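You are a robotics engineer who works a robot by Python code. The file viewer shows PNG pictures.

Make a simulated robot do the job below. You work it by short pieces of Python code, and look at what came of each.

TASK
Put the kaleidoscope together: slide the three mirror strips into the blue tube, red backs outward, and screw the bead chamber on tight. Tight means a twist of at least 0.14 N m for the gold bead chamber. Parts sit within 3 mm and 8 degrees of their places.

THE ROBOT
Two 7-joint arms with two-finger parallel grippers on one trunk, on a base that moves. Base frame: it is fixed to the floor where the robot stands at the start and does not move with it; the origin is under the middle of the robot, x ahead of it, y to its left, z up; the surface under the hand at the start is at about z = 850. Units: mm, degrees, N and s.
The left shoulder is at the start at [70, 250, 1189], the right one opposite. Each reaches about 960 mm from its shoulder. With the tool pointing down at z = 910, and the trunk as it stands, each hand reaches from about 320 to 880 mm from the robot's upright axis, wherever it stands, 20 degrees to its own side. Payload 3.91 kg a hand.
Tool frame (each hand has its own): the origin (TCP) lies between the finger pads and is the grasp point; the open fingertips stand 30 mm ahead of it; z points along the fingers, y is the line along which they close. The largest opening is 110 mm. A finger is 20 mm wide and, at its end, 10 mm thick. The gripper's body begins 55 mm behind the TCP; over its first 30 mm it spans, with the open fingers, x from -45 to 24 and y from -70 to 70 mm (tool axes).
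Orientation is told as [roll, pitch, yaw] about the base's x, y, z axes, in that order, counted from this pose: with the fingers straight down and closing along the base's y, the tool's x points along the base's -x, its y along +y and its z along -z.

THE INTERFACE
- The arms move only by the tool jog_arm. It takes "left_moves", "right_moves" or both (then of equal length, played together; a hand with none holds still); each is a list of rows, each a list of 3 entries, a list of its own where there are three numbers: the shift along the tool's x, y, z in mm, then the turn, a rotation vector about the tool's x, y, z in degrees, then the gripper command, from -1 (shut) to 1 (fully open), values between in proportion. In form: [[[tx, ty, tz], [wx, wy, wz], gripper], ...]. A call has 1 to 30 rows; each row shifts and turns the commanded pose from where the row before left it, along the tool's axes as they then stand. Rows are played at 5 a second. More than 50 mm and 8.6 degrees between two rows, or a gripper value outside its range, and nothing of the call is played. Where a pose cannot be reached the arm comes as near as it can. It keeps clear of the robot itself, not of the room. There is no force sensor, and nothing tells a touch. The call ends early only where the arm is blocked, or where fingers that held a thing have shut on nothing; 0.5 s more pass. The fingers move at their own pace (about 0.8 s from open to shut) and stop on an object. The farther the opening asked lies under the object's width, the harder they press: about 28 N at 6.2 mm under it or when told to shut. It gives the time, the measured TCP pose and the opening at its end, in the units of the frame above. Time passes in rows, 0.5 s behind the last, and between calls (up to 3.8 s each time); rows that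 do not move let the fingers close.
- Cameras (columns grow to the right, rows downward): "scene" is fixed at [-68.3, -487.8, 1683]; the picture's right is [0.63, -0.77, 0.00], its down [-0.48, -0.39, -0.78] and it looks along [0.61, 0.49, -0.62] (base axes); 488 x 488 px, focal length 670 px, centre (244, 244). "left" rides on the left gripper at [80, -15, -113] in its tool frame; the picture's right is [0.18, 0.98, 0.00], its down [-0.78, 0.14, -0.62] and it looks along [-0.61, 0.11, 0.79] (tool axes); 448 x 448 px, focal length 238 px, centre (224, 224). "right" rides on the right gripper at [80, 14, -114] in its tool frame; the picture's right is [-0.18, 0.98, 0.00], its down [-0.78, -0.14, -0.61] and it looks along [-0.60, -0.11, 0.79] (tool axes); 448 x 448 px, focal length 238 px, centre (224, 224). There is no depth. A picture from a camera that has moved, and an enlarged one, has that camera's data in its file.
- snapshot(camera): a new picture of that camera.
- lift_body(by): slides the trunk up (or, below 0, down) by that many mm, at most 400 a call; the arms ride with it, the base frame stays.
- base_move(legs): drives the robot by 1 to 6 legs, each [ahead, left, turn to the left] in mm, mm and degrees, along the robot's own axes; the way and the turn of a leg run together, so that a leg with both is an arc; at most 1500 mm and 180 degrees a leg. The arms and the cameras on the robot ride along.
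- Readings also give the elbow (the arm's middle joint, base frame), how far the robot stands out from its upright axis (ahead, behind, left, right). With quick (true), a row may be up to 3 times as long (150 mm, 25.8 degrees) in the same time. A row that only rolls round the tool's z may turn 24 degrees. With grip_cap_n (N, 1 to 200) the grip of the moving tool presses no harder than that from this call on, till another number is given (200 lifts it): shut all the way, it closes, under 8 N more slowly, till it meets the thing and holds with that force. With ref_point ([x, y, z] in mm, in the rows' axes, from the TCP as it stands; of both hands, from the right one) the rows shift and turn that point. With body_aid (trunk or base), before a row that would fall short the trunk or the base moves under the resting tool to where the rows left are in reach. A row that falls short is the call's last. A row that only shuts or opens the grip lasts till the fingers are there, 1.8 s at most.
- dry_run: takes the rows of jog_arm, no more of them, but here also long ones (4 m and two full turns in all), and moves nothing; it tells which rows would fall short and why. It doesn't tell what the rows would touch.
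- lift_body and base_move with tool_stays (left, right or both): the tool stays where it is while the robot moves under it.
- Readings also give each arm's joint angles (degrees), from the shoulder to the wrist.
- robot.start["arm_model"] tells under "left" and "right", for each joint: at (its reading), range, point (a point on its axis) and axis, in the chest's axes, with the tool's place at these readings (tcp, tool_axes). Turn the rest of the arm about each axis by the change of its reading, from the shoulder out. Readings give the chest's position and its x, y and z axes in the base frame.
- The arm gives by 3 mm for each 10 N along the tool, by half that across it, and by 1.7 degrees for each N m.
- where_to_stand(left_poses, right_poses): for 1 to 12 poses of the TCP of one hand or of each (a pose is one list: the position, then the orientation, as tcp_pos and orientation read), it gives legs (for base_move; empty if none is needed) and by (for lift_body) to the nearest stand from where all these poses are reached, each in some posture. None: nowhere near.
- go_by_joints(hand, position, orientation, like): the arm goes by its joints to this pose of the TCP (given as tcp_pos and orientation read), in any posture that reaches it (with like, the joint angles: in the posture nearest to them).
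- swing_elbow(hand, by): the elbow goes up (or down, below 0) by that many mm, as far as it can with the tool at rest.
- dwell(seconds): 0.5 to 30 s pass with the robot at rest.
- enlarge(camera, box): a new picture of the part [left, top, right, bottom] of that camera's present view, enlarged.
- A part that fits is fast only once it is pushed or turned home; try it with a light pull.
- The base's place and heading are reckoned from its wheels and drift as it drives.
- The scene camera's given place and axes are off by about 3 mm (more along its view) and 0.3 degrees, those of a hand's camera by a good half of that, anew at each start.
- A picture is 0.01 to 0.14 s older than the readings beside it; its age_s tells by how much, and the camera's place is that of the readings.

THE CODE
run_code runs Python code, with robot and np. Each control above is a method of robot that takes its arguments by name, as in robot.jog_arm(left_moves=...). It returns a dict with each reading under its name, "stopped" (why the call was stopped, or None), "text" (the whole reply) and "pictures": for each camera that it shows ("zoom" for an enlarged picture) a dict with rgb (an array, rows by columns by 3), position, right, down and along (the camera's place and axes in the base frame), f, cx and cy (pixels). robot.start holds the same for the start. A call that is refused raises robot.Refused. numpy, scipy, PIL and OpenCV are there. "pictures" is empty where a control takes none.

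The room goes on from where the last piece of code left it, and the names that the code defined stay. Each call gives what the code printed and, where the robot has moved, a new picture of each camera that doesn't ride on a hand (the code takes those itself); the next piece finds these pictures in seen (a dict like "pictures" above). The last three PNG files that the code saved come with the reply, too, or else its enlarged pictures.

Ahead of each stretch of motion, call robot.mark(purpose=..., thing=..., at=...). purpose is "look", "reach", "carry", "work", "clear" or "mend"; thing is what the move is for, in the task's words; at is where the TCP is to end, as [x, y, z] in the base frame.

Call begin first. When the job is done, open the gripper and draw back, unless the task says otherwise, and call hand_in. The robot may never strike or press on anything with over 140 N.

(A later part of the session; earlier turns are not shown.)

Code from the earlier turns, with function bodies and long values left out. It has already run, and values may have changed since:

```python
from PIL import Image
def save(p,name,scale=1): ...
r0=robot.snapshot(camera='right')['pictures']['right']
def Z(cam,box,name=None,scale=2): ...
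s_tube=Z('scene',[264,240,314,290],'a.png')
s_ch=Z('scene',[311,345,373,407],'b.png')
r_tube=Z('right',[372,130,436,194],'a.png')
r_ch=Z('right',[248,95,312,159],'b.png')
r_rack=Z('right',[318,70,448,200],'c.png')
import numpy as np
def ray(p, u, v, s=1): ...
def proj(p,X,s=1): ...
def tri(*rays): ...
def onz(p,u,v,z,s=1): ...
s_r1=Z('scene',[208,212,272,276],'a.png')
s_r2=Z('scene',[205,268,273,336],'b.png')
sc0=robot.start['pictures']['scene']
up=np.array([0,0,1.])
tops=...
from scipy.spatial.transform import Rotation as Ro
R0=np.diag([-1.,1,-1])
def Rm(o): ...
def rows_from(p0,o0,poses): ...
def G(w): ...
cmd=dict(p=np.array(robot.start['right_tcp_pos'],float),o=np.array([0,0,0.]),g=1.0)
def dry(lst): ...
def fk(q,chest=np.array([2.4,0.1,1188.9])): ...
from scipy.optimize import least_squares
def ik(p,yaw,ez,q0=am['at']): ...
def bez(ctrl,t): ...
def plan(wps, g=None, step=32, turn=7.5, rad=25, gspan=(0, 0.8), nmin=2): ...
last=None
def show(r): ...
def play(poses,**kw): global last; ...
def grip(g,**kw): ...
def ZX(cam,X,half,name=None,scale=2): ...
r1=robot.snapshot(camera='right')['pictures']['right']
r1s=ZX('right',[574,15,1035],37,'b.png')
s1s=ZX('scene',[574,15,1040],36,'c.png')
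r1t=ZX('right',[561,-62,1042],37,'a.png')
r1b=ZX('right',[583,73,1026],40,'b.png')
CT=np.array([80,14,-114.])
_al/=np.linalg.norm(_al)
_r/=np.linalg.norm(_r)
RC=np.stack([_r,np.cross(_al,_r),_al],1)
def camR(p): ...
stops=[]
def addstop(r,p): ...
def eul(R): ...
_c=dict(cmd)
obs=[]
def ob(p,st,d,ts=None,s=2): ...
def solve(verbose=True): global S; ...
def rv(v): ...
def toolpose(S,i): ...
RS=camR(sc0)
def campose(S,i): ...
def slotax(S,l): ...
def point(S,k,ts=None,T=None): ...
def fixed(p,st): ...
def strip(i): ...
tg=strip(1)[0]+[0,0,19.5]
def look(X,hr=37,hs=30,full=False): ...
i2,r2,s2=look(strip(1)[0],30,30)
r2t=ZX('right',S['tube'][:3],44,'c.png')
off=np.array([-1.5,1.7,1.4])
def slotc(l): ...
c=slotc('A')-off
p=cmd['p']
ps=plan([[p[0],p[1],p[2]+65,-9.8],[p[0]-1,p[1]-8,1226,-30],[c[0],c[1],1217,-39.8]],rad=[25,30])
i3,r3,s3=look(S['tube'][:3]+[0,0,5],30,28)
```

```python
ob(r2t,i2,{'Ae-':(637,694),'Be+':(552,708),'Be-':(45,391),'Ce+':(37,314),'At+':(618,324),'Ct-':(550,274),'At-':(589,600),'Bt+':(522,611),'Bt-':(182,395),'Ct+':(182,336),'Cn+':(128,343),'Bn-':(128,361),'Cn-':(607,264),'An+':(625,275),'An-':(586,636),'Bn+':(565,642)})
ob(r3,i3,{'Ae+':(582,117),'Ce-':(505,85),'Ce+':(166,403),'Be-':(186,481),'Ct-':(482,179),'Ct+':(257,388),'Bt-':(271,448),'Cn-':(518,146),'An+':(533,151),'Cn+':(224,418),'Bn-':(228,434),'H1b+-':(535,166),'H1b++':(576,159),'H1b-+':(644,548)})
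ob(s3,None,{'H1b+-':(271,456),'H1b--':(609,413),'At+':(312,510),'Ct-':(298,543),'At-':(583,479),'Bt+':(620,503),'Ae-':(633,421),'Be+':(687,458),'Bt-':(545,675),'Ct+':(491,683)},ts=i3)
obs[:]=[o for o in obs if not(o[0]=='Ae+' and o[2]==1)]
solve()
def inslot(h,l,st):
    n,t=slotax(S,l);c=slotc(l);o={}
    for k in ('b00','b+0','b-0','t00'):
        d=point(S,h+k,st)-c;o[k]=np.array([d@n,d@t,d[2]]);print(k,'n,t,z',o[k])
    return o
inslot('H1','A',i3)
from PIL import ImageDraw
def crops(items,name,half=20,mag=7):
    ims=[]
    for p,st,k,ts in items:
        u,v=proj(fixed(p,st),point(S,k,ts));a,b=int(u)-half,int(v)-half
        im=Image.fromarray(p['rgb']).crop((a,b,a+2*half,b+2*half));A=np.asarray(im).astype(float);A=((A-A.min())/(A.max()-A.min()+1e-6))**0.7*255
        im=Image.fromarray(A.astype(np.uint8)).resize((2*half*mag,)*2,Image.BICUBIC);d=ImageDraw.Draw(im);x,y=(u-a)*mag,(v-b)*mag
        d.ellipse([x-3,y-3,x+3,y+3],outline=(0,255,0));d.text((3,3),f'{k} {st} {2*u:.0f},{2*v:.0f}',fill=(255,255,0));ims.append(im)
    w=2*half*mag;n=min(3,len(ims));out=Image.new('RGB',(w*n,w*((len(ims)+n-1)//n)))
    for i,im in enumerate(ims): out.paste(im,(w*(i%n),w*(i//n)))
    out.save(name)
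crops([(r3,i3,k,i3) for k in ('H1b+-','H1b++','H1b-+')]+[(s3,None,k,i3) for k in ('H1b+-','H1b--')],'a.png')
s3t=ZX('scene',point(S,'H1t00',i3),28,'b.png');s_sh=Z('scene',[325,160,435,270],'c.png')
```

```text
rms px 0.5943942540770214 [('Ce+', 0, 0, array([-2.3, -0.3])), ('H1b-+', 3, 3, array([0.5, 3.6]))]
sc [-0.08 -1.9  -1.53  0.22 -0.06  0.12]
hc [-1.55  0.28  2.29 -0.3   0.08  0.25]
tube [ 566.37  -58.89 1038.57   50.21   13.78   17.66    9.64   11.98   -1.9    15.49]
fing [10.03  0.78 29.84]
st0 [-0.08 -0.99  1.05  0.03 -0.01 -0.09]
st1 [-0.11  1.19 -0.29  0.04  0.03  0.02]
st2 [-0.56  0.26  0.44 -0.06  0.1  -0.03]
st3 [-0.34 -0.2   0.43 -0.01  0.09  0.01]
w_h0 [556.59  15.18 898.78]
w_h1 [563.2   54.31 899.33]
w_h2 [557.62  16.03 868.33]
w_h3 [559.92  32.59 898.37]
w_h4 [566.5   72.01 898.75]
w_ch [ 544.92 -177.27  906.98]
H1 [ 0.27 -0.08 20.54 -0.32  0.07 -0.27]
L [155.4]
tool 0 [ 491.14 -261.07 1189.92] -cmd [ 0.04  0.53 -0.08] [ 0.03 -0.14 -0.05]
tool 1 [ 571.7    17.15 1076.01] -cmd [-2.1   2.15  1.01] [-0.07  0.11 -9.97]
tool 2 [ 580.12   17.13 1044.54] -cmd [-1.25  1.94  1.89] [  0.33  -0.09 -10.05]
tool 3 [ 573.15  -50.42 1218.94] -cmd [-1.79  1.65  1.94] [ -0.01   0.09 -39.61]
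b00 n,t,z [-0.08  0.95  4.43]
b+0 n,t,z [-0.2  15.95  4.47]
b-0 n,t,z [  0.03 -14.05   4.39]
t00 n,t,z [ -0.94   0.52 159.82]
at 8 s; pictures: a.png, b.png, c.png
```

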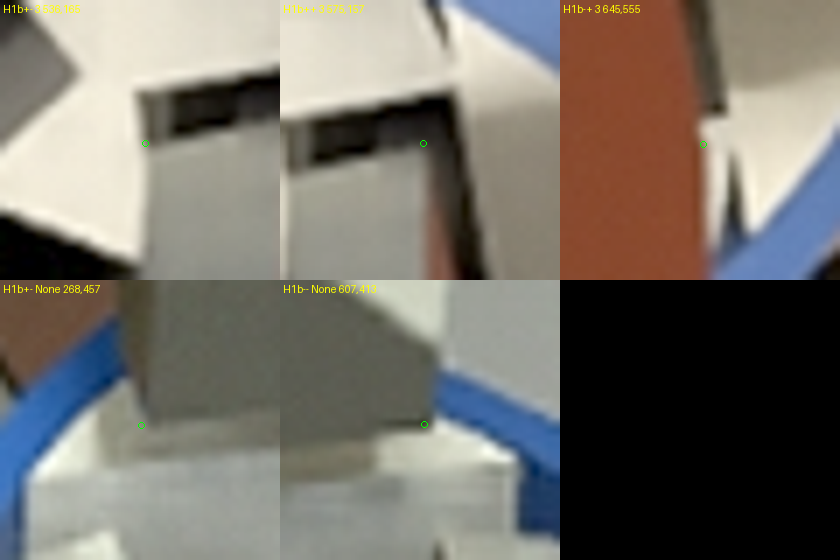

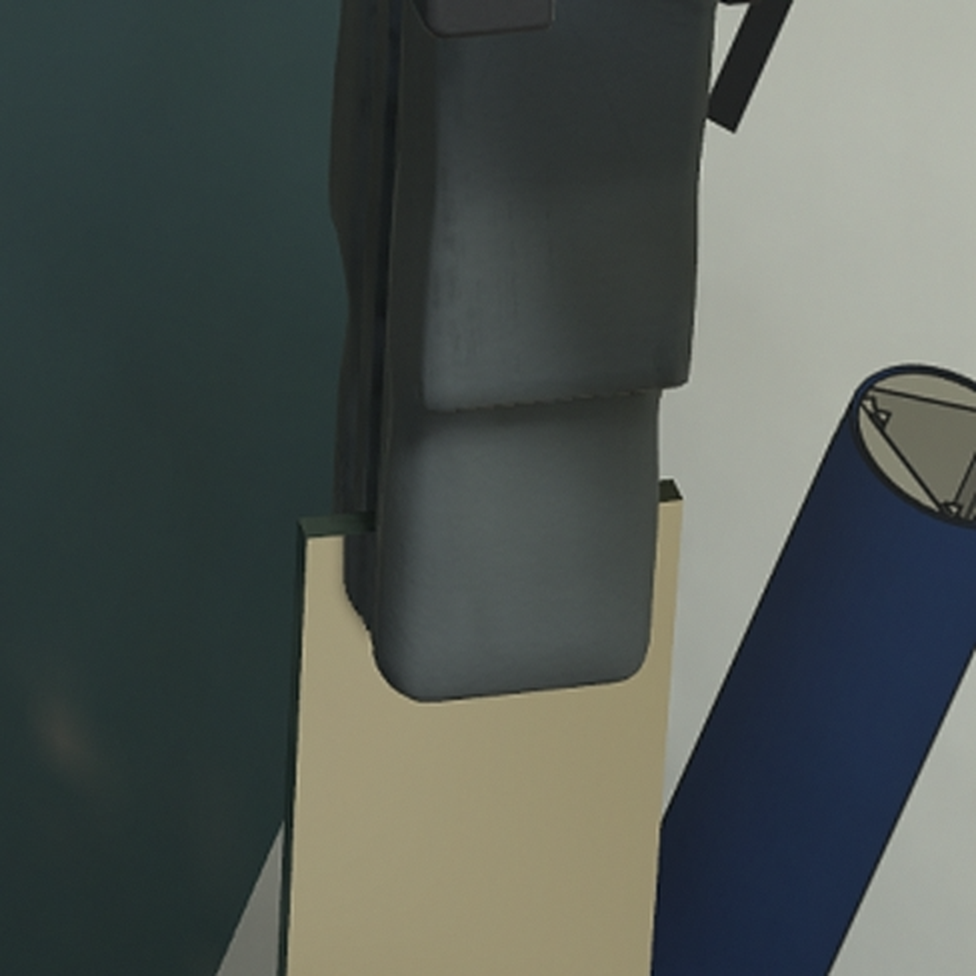

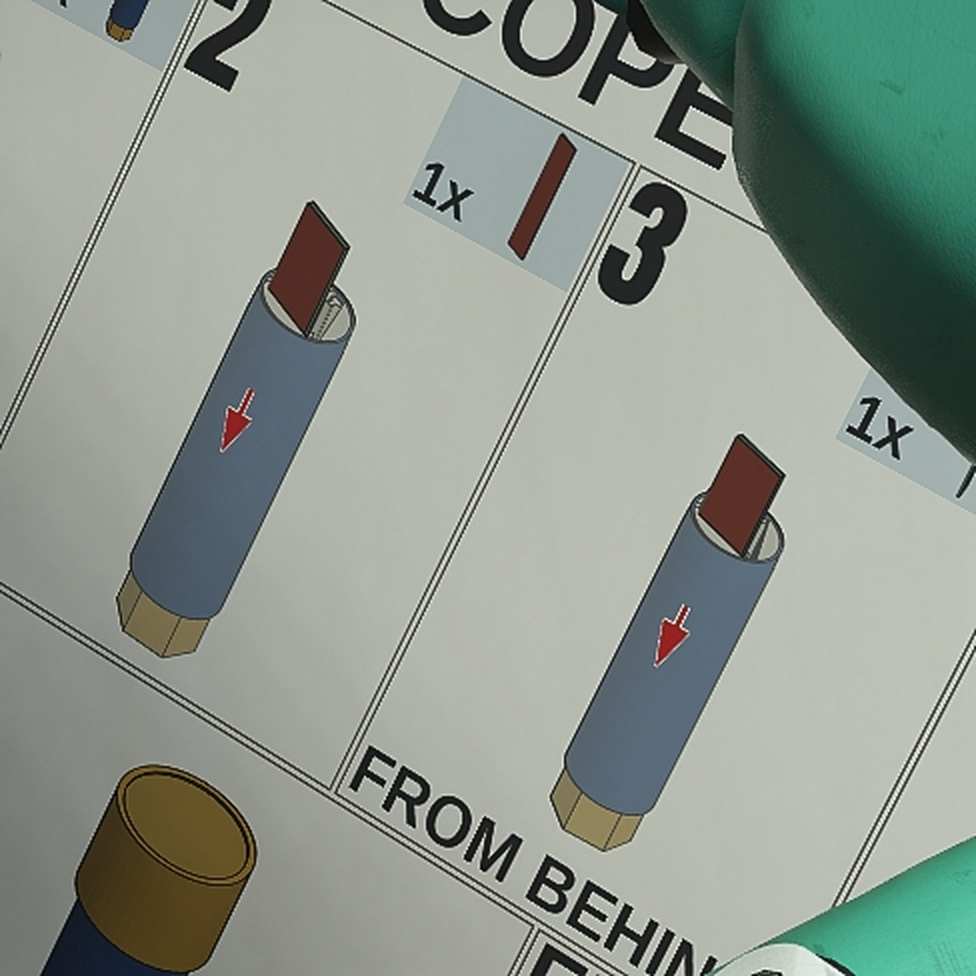

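```python
obs[:]=[o for o in obs if not(o[0]=='H1b-+')]
ob(s3t,None,{'H1t+-':(307,538),'H1t--':(682,499),'H1t++':(298,518),'H1t-+':(672,479)},ts=i3)
n,t=slotax(S,'A')
p=cmd['p']-0.85*t+0.15*n
play([(p-[0,0,2],cmd['o'],-1),(p-[0,0,4.5],cmd['o'],-1)])
i4,r4,s4=look(S['tube'][:3]+[0,0,5],30,28)
```

```text
t 8.3 stopped None tcp [574.5, -51.0, 1214.7] [0.0, 0.3, -39.5] w 2.1 
   cmd [ 575.69  -52.5  1212.5 ] [  0.    0.  -39.8] q [110.3, 22.0, -85.6, 88.1, -71.1, 102.1, -71.6] chest [2.5, 0.6, 1189.7] [1.9, 0.4, 0.1]
stop 4 tcp-cmd [-1.19  1.5   2.2 ] cam-cmd [-0.72  0.95  1.65] fk-cmd [-3.09  2.14  4.8 ] ori [  0.    0.3 -39.5] [  0.07  -0.05 -39.61] [  0.05   0.13 -39.51]
at 8 s; pictures: scene, a.png, b.png
```

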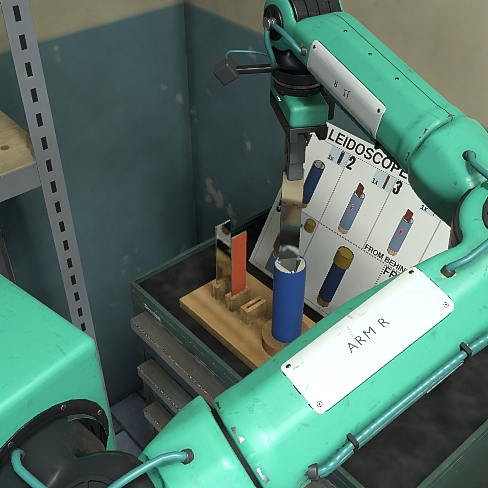

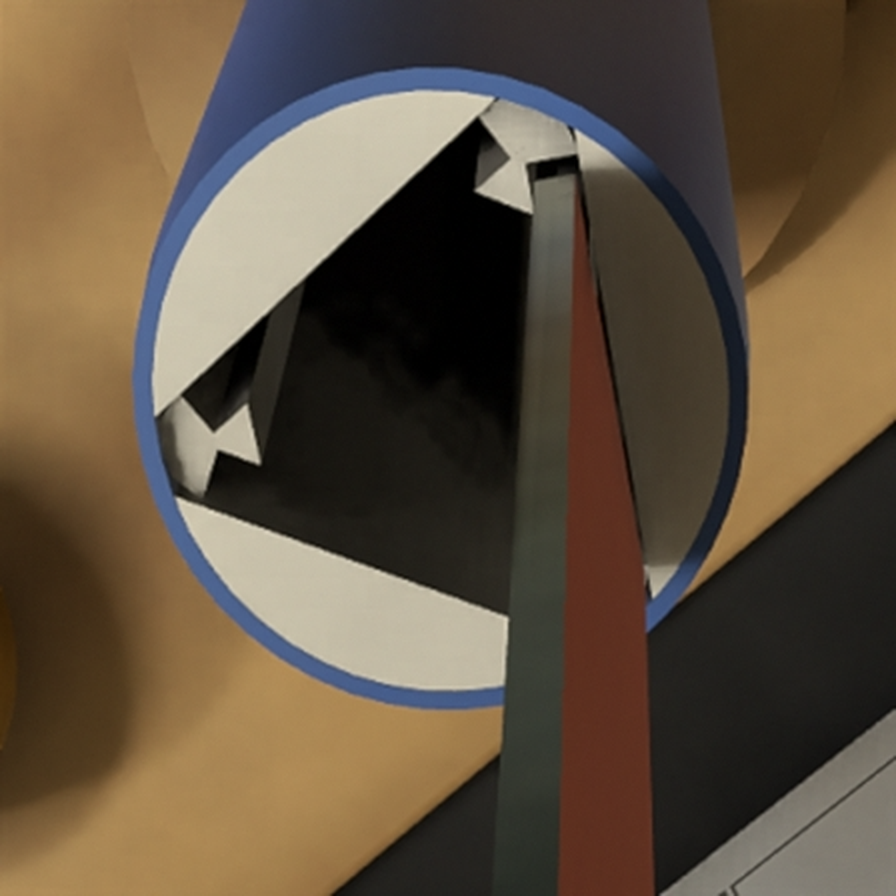

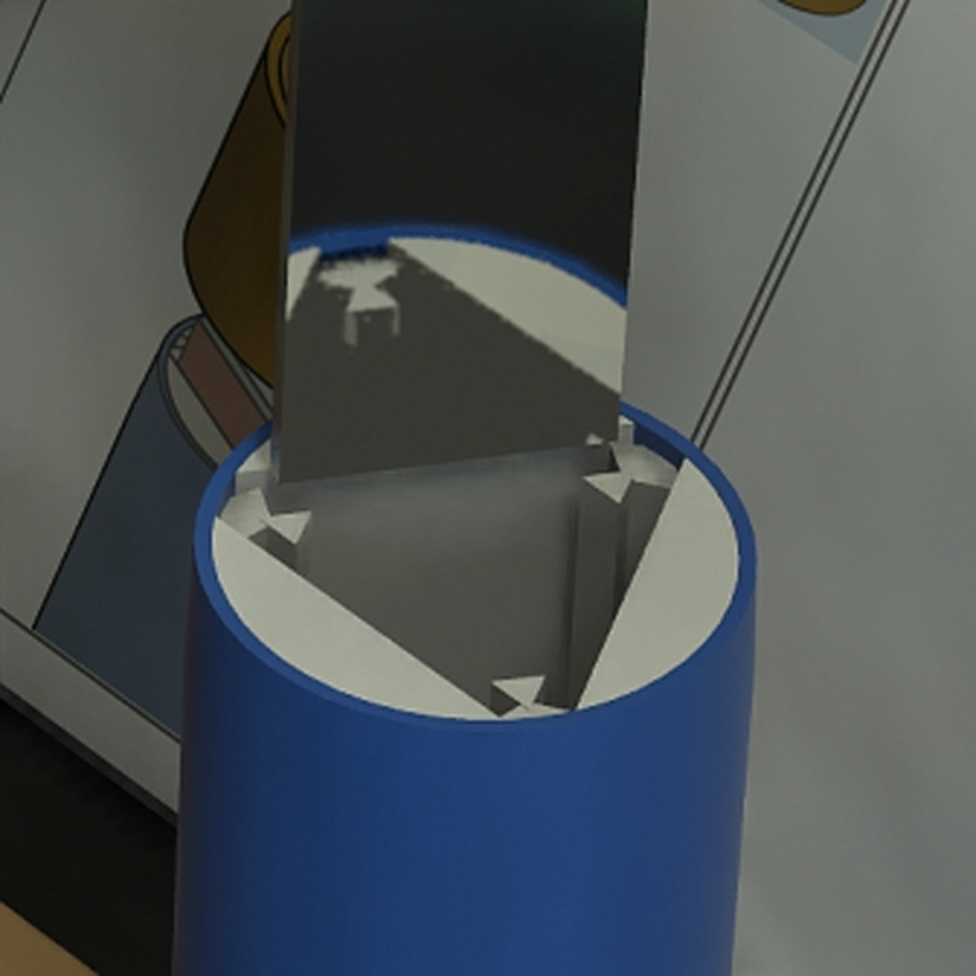

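```python
ob(r4,i4,{'Ae+':(576,129),'Ce-':(499,97),'Ce+':(155,418),'Be-':(175,497),'Ct-':(474,191),'Ct+':(248,403),'Bt-':(261,465),'Cn-':(511,158),'An+':(526,164),'Cn+':(214,434),'Bn-':(218,450),'H1b+-':(535,180),'H1b++':(576,173)})
ob(s4,None,{'H1b+-':(281,484),'H1b--':(617,441)},ts=i4)
solve(False);o=inslot('H1','A',i4);print(S['H1'],S['L'],S['tube'])
crops([(r4,i4,k,i4) for k in ('H1b+-','H1b++','An+')]+[(s4,None,k,i4) for k in ('H1b+-','H1b--','An+','An-')],'a.png')
```

```text
rms px 0.5191193589595732 [('Ce+', 0, 0, array([-2.3, -0.3]))]
tool 1 [ 571.72   17.02 1076.06] -cmd [-2.08  2.02  1.06] [-0.06  0.1  -9.98]
tool 2 [ 580.12   16.97 1044.6 ] -cmd [-1.25  1.78  1.95] [  0.32  -0.1  -10.05]
tool 3 [ 573.47  -50.59 1218.3 ] -cmd [-1.48  1.48  1.3 ] [ -0.02   0.11 -39.59]
tool 4 [ 574.25  -51.14 1214.72] -cmd [-1.44  1.36  2.22] [  0.04   0.09 -39.59]
b00 n,t,z [ 0.14 -0.18  1.  ]
b+0 n,t,z [ 0.05 14.82  1.06]
b-0 n,t,z [  0.22 -15.18   0.95]
t00 n,t,z [ -0.8   -0.76 155.6 ]
[ 0.29 -0.1  20.43 -0.3   0.12 -0.15] [154.6] [ 566.39  -58.89 1038.69   50.24   13.75   17.64    9.63   11.95   -1.89   15.46]
at 8 s; pictures: a.png
```

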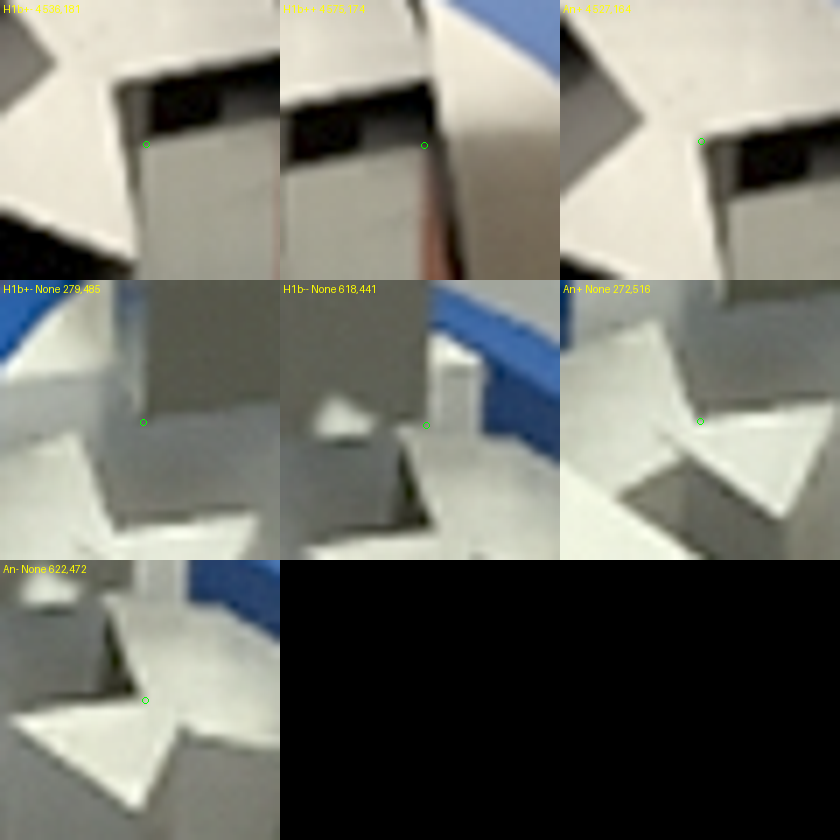

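```python
p=cmd['p']+0.12*t-0.05*n
play([(p-[0,0,d],cmd['o'],-1) for d in (2,4.5,8,12)])
i5,r5,s5=look(S['tube'][:3]+[0,0,5],30,28)
```

```text
t 9.6 stopped None tcp [573.2, -50.5, 1203.3] [0.1, 0.2, -40.0] w 2.1 
   cmd [ 575.57  -52.46 1200.5 ] [  0.    0.  -39.8] q [109.3, 22.3, -86.1, 89.2, -71.9, 101.1, -70.7] chest [2.4, 0.6, 1189.7] [1.9, 0.4, 0.1]
stop 5 tcp-cmd [-2.37  1.96  2.8 ] cam-cmd [-0.38  0.49  1.22] fk-cmd [-3.28  2.39  3.11] ori [  0.1   0.2 -40. ] [ -0.05  -0.01 -40.05] [ -0.02   0.11 -39.99]
at 10 s; pictures: scene, a.png, b.png
```

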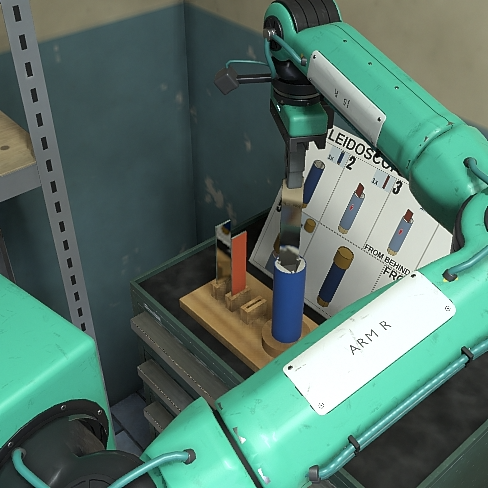

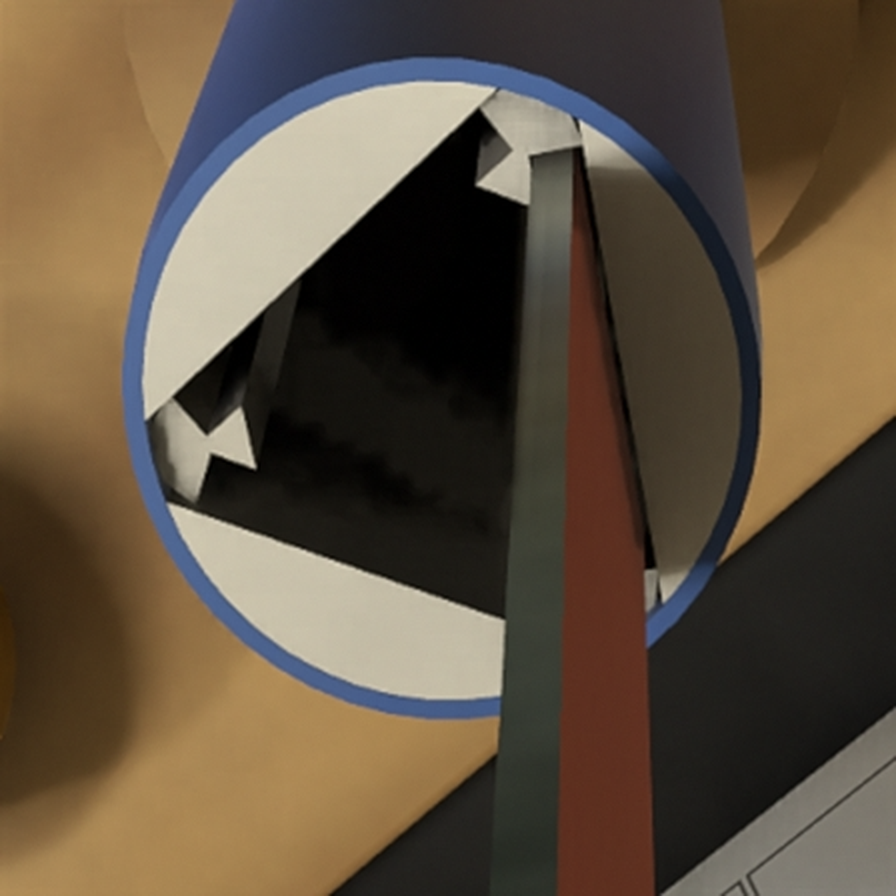

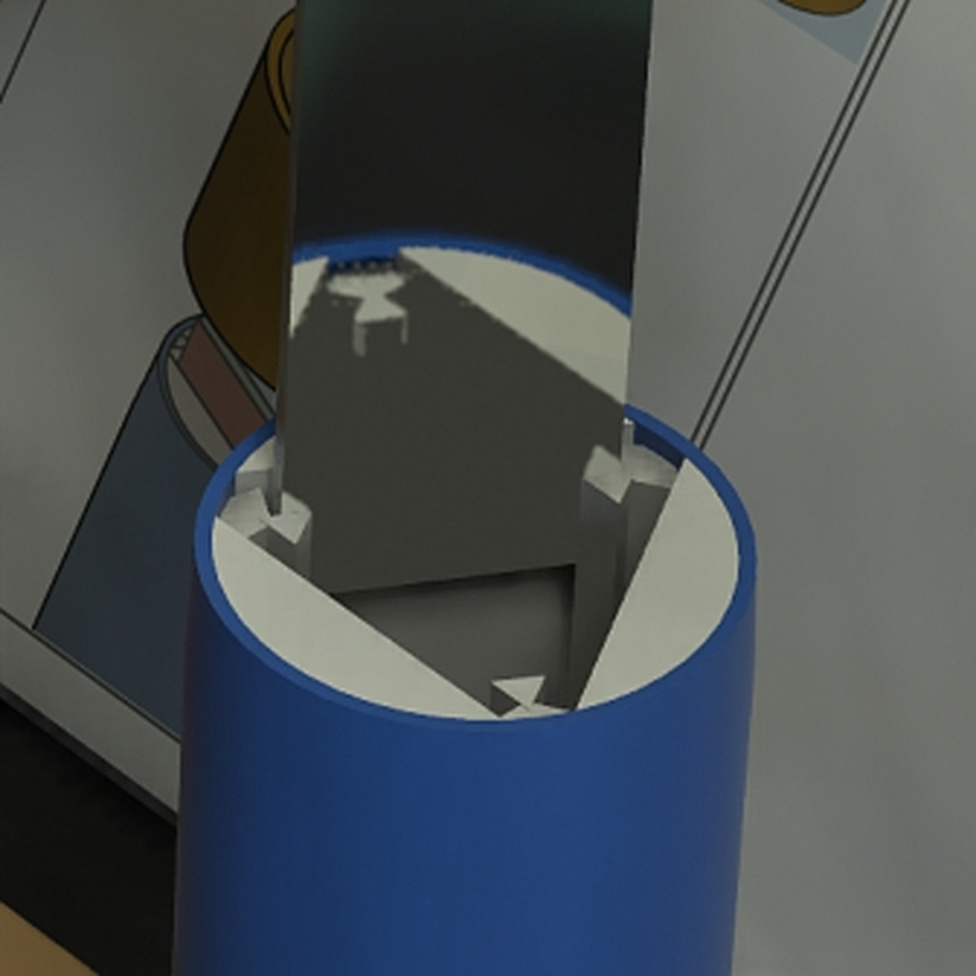

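```python
def slide(dn,dt,dz,l):
    n,t=slotax(S,l);p0=cmd['p'].copy()
    fr=np.cumsum([6,12,16,18,18,18,16,12,8,5,3,1.5]);fr=fr/fr[-1]
    return [(p0+(dn*n+dt*t)*min(1,f*1.2)-up*dz*f,cmd['o'].copy(),-1) for f in fr]
play(slide(0.9,0.8,132.5,'A'))
i6,r6,s6=look(S['tube'][:3]+[0,0,5],48,28)
```

```text
t 12.1 stopped None tcp [574.5, -51.0, 1069.8] [0.1, 0.2, -40.0] w 2.1 
   cmd [ 575.53  -51.25 1068.  ] [  0.    0.  -39.8] q [99.6, 24.3, -92.0, 96.0, -81.0, 90.9, -68.4] chest [2.7, 0.6, 1188.9] [1.9, 0.4, 0.1]
stop 6 tcp-cmd [-1.03  0.25  1.8 ] cam-cmd [-0.12  0.17  1.44] fk-cmd [-1.63  1.37  2.3 ] ori [  0.1   0.2 -40. ] [ -0.05  -0.02 -40.03] [  0.05   0.13 -39.97]
at 12 s; pictures: scene, a.png, b.png
```

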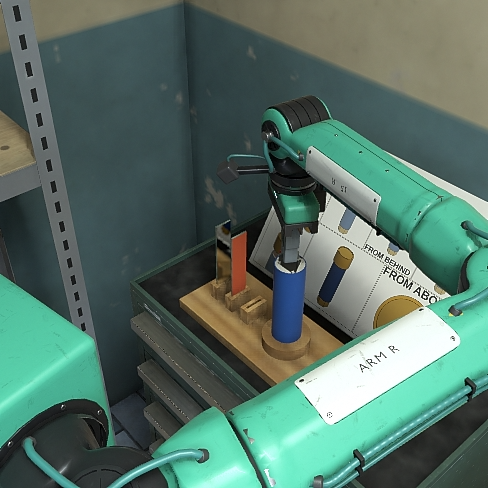

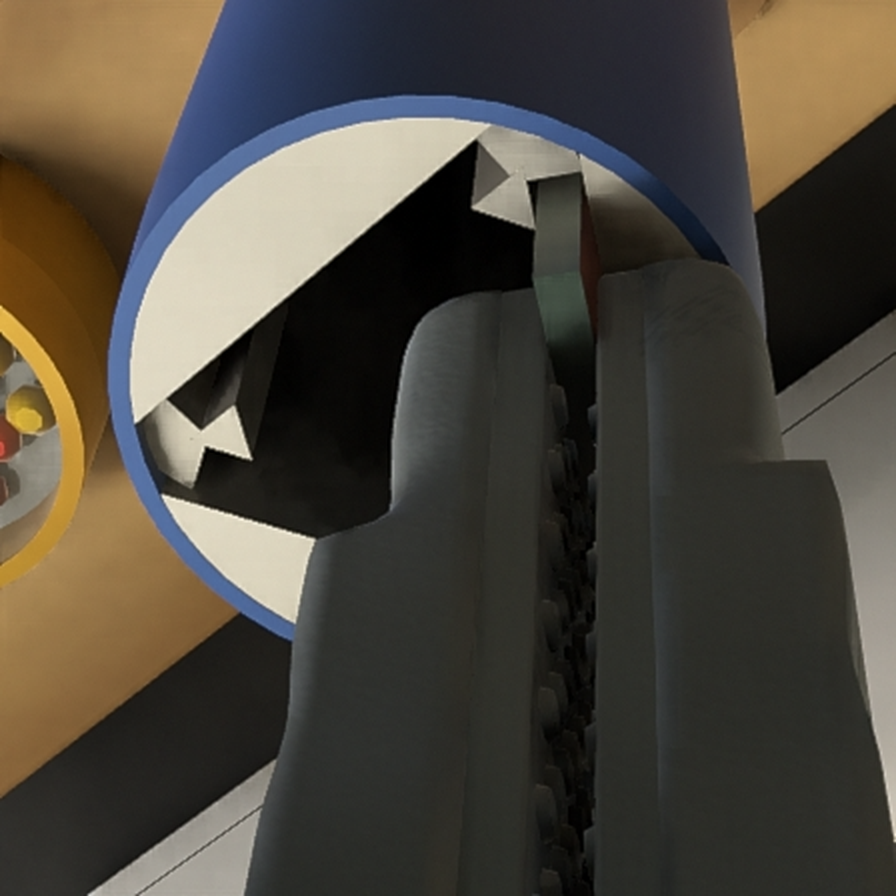

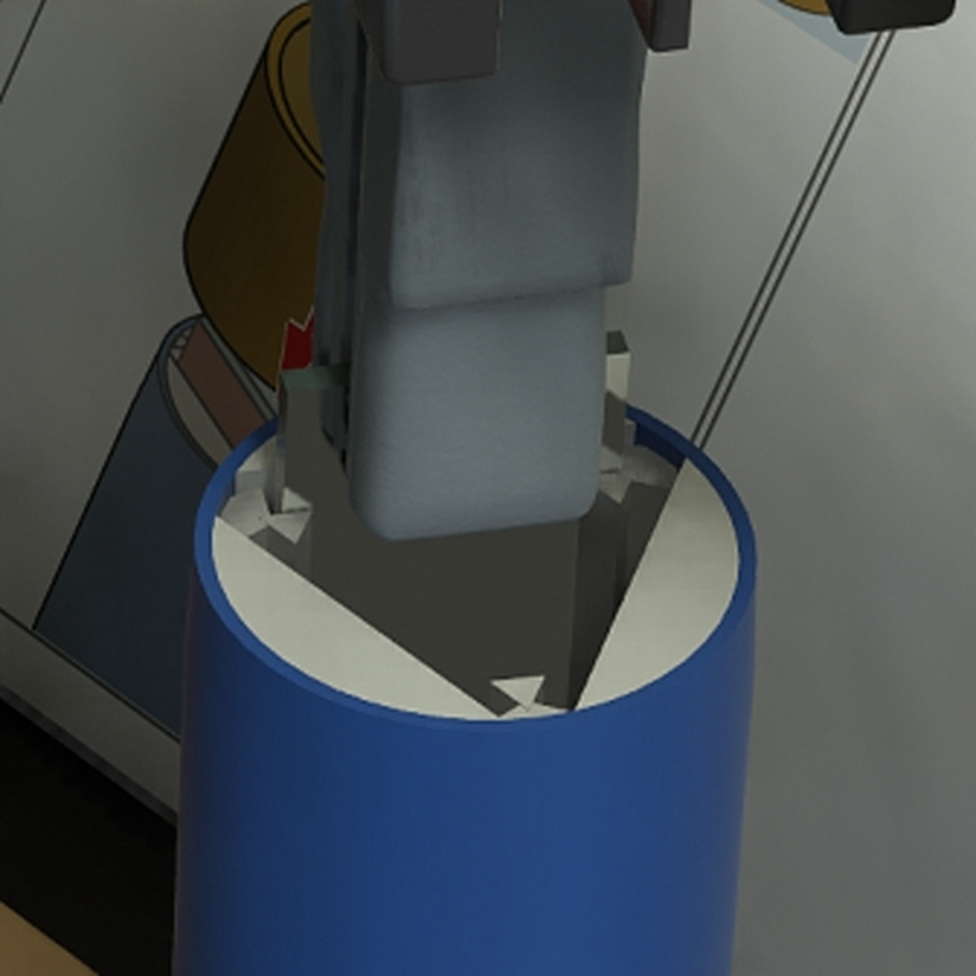

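```python
ob(r6,i6,{'Ae+':(581,153),'Ce+':(134,425),'Be-':(161,494),'Ct-':(472,207),'At+':(533,230),'Ct+':(234,404),'Bt-':(252,460),'Cn-':(509,176),'An+':(526,183),'Cn+':(201,429),'Bn-':(204,446),'H1t+-':(533,278),'H1t++':(580,271),'F+':(600,277)})
ob(s6,None,{'H1t+-':(287,392),'H1t--':(629,350),'H1t-+':(620,330)},ts=i6)
solve(False);o=inslot('H1','A',i6)
robot.mark(purpose='clear',thing='first mirror strip',at=(slotc('A')+[0,0,60]).tolist())
grip(G(7))
i7,r7,s7=look(S['tube'][:3]+[0,0,5],48,28)
```

```text
rms px 0.5314371883340974 [('Ce+', 0, 0, array([-2.3, -0.3]))]
tool 3 [ 573.55  -50.71 1218.17] -cmd [-1.4   1.36  1.17] [ -0.01   0.12 -39.6 ]
tool 4 [ 574.32  -51.2  1214.6 ] -cmd [-1.37  1.29  2.1 ] [  0.04   0.09 -39.59]
tool 5 [ 574.41  -51.39 1202.34] -cmd [-1.16  1.06  1.84] [ -0.     0.06 -40.03]
tool 6 [ 574.7   -50.54 1070.08] -cmd [-0.83  0.71  2.08] [ -0.01   0.05 -39.99]
b00 n,t,z [   0.72   -0.14 -143.5 ]
b+0 n,t,z [   0.74   14.86 -143.46]
b-0 n,t,z [   0.7   -15.14 -143.54]
t00 n,t,z [-0.01 -0.56 11.15]
t 13.1 stopped None tcp [574.4, -50.9, 1069.7] [0.1, 0.1, -40.0] w 7.9 
   cmd [ 575.53  -51.25 1068.  ] [  0.    0.  -39.8] q [99.6, 24.3, -92.0, 96.0, -81.1, 90.9, -68.4] chest [2.5, 0.6, 1188.9] [1.9, 0.4, 0.1]
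stop 7 tcp-cmd [-1.13  0.35  1.7 ] cam-cmd [-0.23  0.37  1.38] fk-cmd [-1.49  1.25  2.42] ori [  0.1   0.1 -40. ] [ -0.04  -0.05 -40.02] [  0.09   0.03 -39.97]
at 13 s; pictures: scene, a.png, b.png
```

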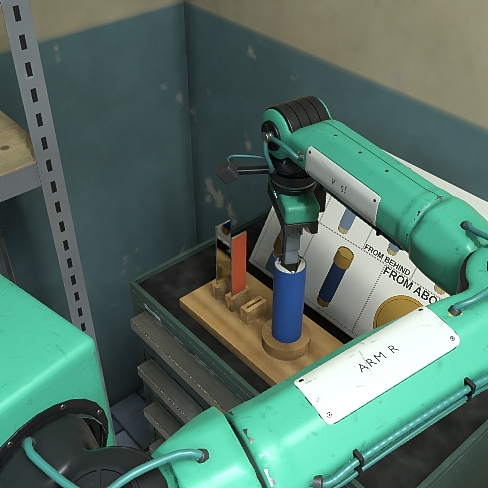

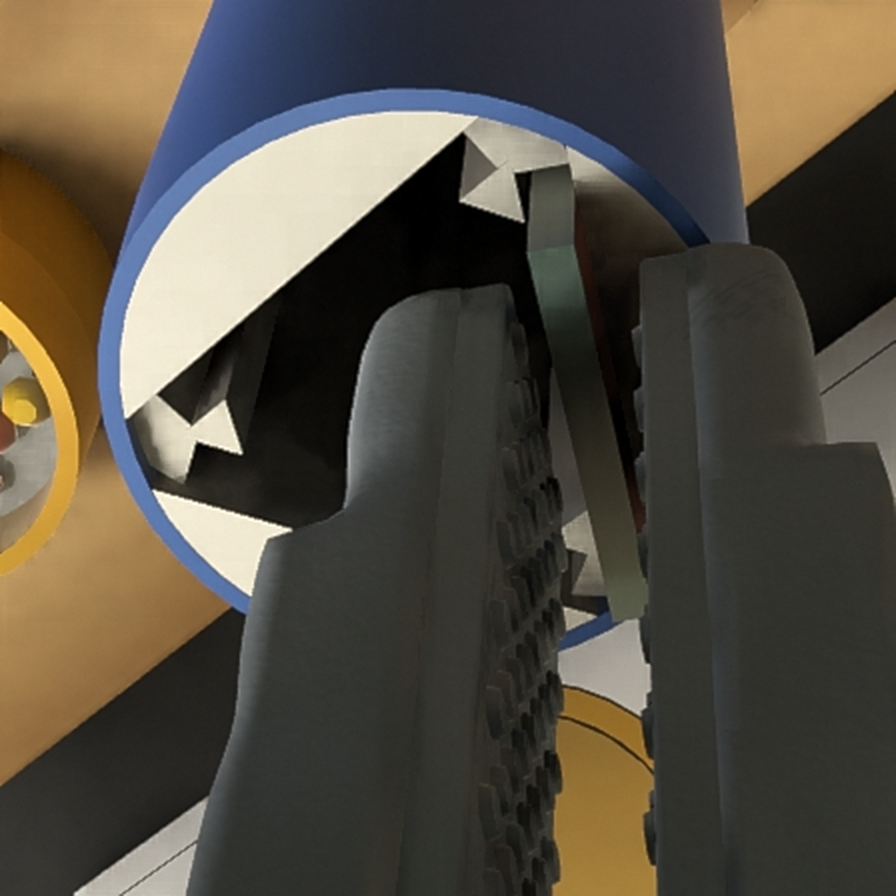

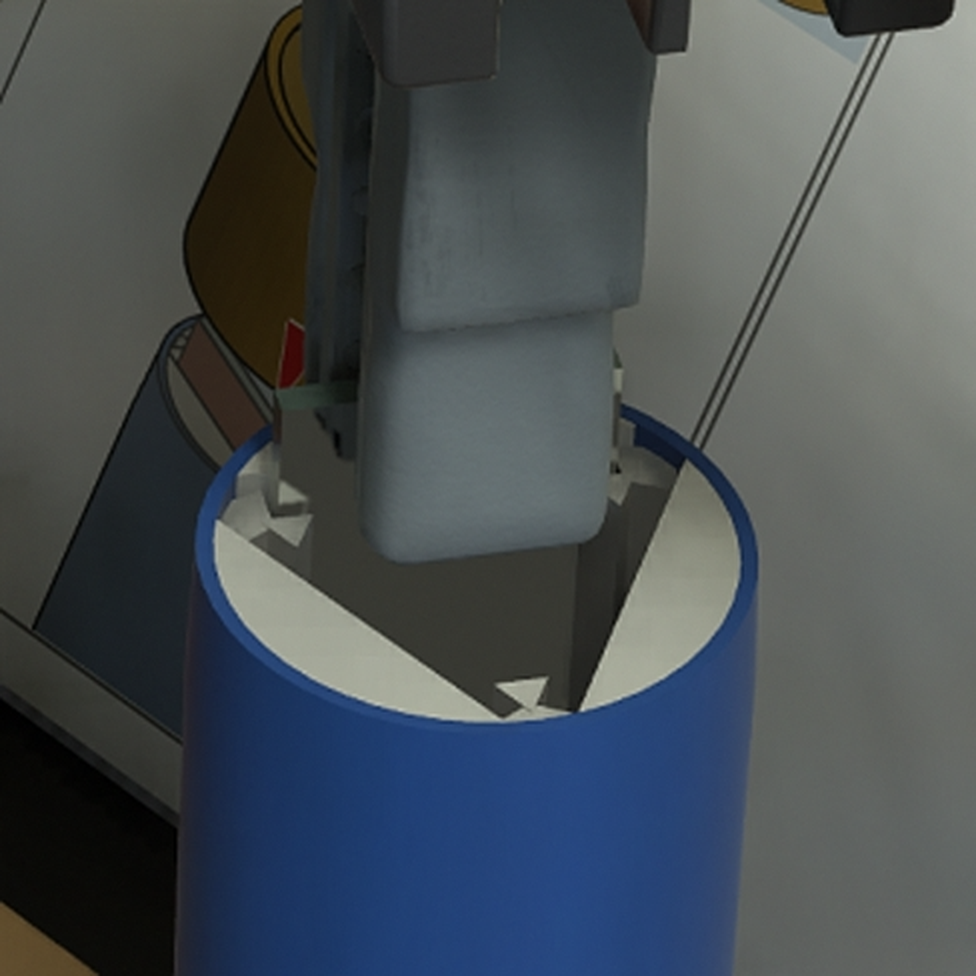

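```python
off=np.array([-1.3,1.7,1.9])
print(strip(2))
tg=strip(2)[0]+[0,0,20]
robot.mark(purpose='reach',thing='second mirror strip',at=tg.tolist())
p=cmd['p'];c=tg-off
ps=plan([[p[0],p[1],p[2]+26,-39.8],[c[0],c[1]-4,c[2]+45,-184],[c[0],c[1],c[2]+22,-189.7],[*c,-189.7]],g=G(20),rad=[12,20,8],turn=8.4,step=25,gspan=(0.2,0.7))
print(len(ps))
play(ps)
i8,r8,s8=look(strip(2)[0],37,30)
```

```text
(array([ 586.06,   56.31, 1024.28]), np.float64(30.081205937690658), np.float64(-9.682071477665026))
22
t 17.8 stopped None tcp [586.1, 55.3, 1044.7] [0.2, -0.2, 170.4] w 20.7 
   cmd [ 587.36   54.61 1042.38] [   0.     0.  -189.7] q [104.7, 8.4, -102.7, 84.0, -74.3, 81.4, 82.3] chest [1.8, 0.8, 1188.9] [1.9, 0.4, 0.1]
stop 8 tcp-cmd [-1.26  0.69  2.32] cam-cmd [-1.93  2.82  2.07] fk-cmd [-3.74  2.02  3.49] ori [  0.2  -0.2 170.4] [  0.01  -0.32 170.4 ] [  0.07   0.02 170.5 ]
at 18 s; pictures: scene, a.png, b.png
```

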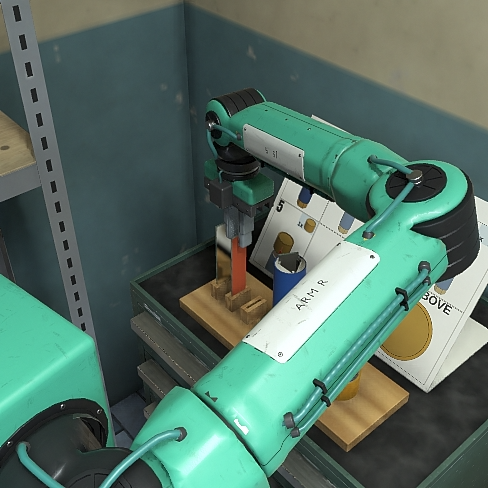

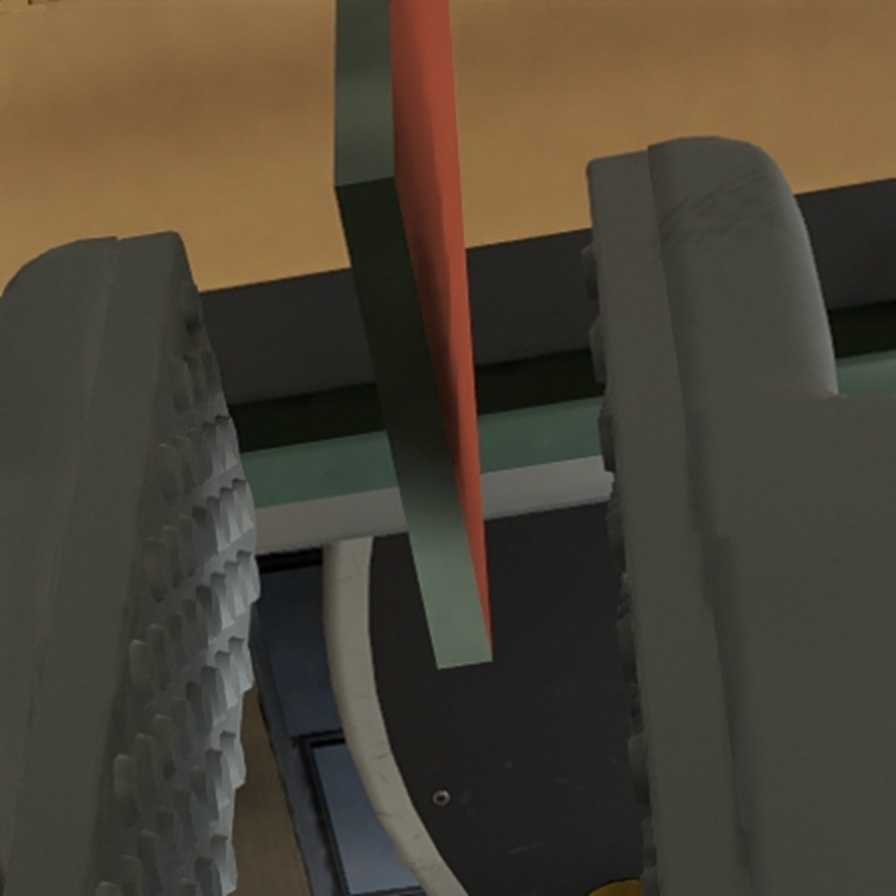

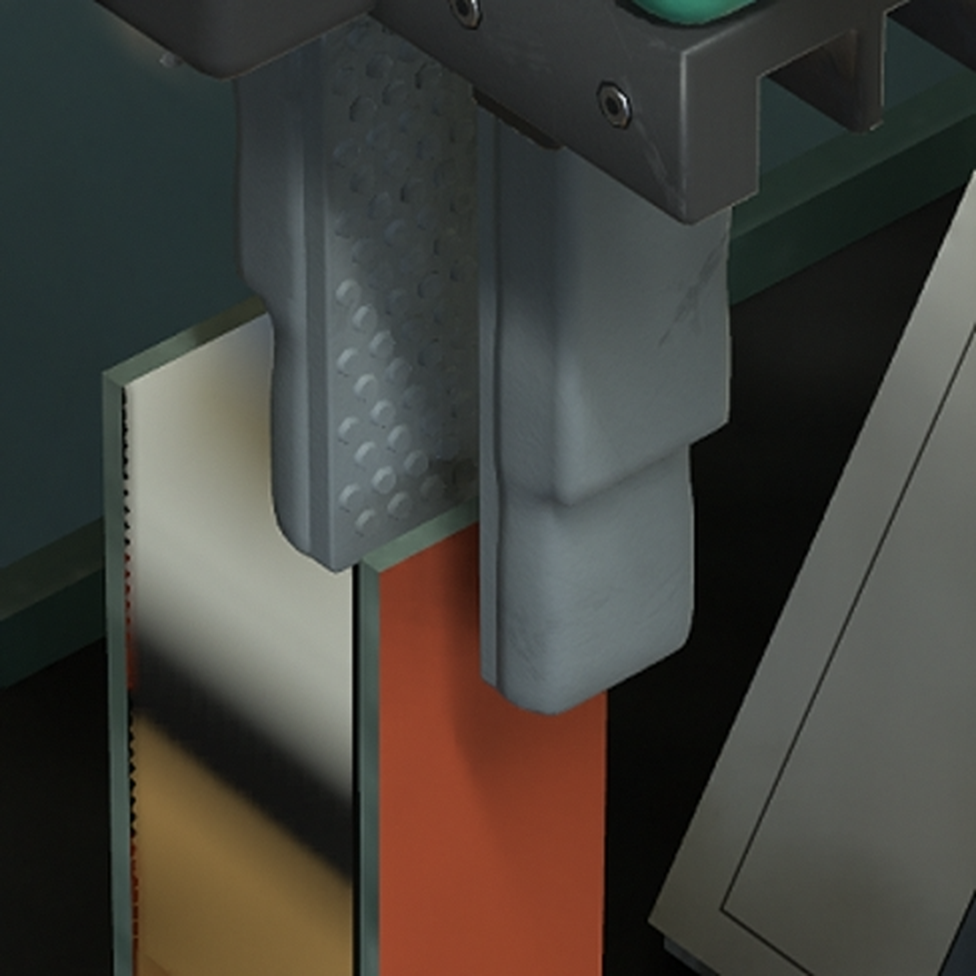

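```python
ob(r8,i8,{'w_s22':(335,187),'w_s21':(394,177),'w_s23':(438,669),'w_s20':(492,661),'F+':(588,160),'F-':(178,231)})
ob(s8,None,{'F-b':(335,574),'F+b':(481,677)},ts=i8)
solve()
p,R=toolpose(S,i8);print('strip in tool',R.T@(strip(2)[0]-p),last['right_elbow'])
r8t=ZX('right',S['tube'][:3],50,'a.png');s8t=Z('scene',[264,240,314,290],'b.png');r8b=ZX('right',strip(3)[0],50,'c.png')
```

```text
rms px 0.5285807432477008 [('Ce+', 0, 0, array([-2.3, -0.4]))]
sc [ 0.07 -0.97 -3.23  0.28 -0.    0.08]
hc [-2.17  0.23  2.48 -0.24  0.06  0.25]
tube [ 566.67  -59.1  1038.7    50.19   13.76   17.63    9.62   11.95   -1.89   15.45]
fing [ 9.74  0.77 29.8 ]
st0 [ 0.03 -0.85  1.22  0.03 -0.03 -0.1 ]
st1 [-0.05  0.91 -0.22  0.04  0.02  0.04]
st2 [-0.52 -0.08  0.49 -0.05  0.08 -0.03]
st3 [ 0.05 -0.47 -0.31 -0.01  0.12 -0.  ]
st4 [-0.66  0.38  0.47  0.02  0.14 -0.02]
st5 [-0.77  0.57  0.62 -0.05  0.06 -0.01]
st6 [-0.71  0.63  0.71 -0.04  0.07 -0.04]
st7 [-0.35 -0.01  0.13 -0.04  0.05 -0.01]
st8 [ 0.49 -0.89 -0.19 -0.07  0.04 -0.  ]
w_h0 [556.51  14.31 899.89]
w_h1 [563.1   53.32 900.45]
w_h2 [557.46  15.05 869.68]
w_h3 [559.82  31.67 899.49]
w_h4 [566.4   70.96 899.88]
w_ch [ 544.98 -177.49  907.8 ]
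H1 [ 0.04 -0.1  20.3  -0.3   0.11 -0.13]
L [154.61]
tool 5 [ 574.41  -51.39 1202.34] -cmd [-1.16  1.06  1.84] [ -0.     0.06 -40.03]
tool 6 [ 574.7   -50.45 1070.15] -cmd [-0.83  0.81  2.15] [ -0.01   0.05 -39.99]
tool 7 [ 574.94  -50.89 1069.5 ] -cmd [-0.58  0.36  1.5 ] [  0.01  -0.   -40.01]
tool 8 [ 585.91   56.54 1044.26] -cmd [-1.44  1.94  1.88] [  0.08  -0.28 170.4 ]
strip in tool [ 0.53  0.29 19.8 ] [457.7, -287.8, 1282.7]
at 18 s; pictures: a.png, b.png, c.png
```

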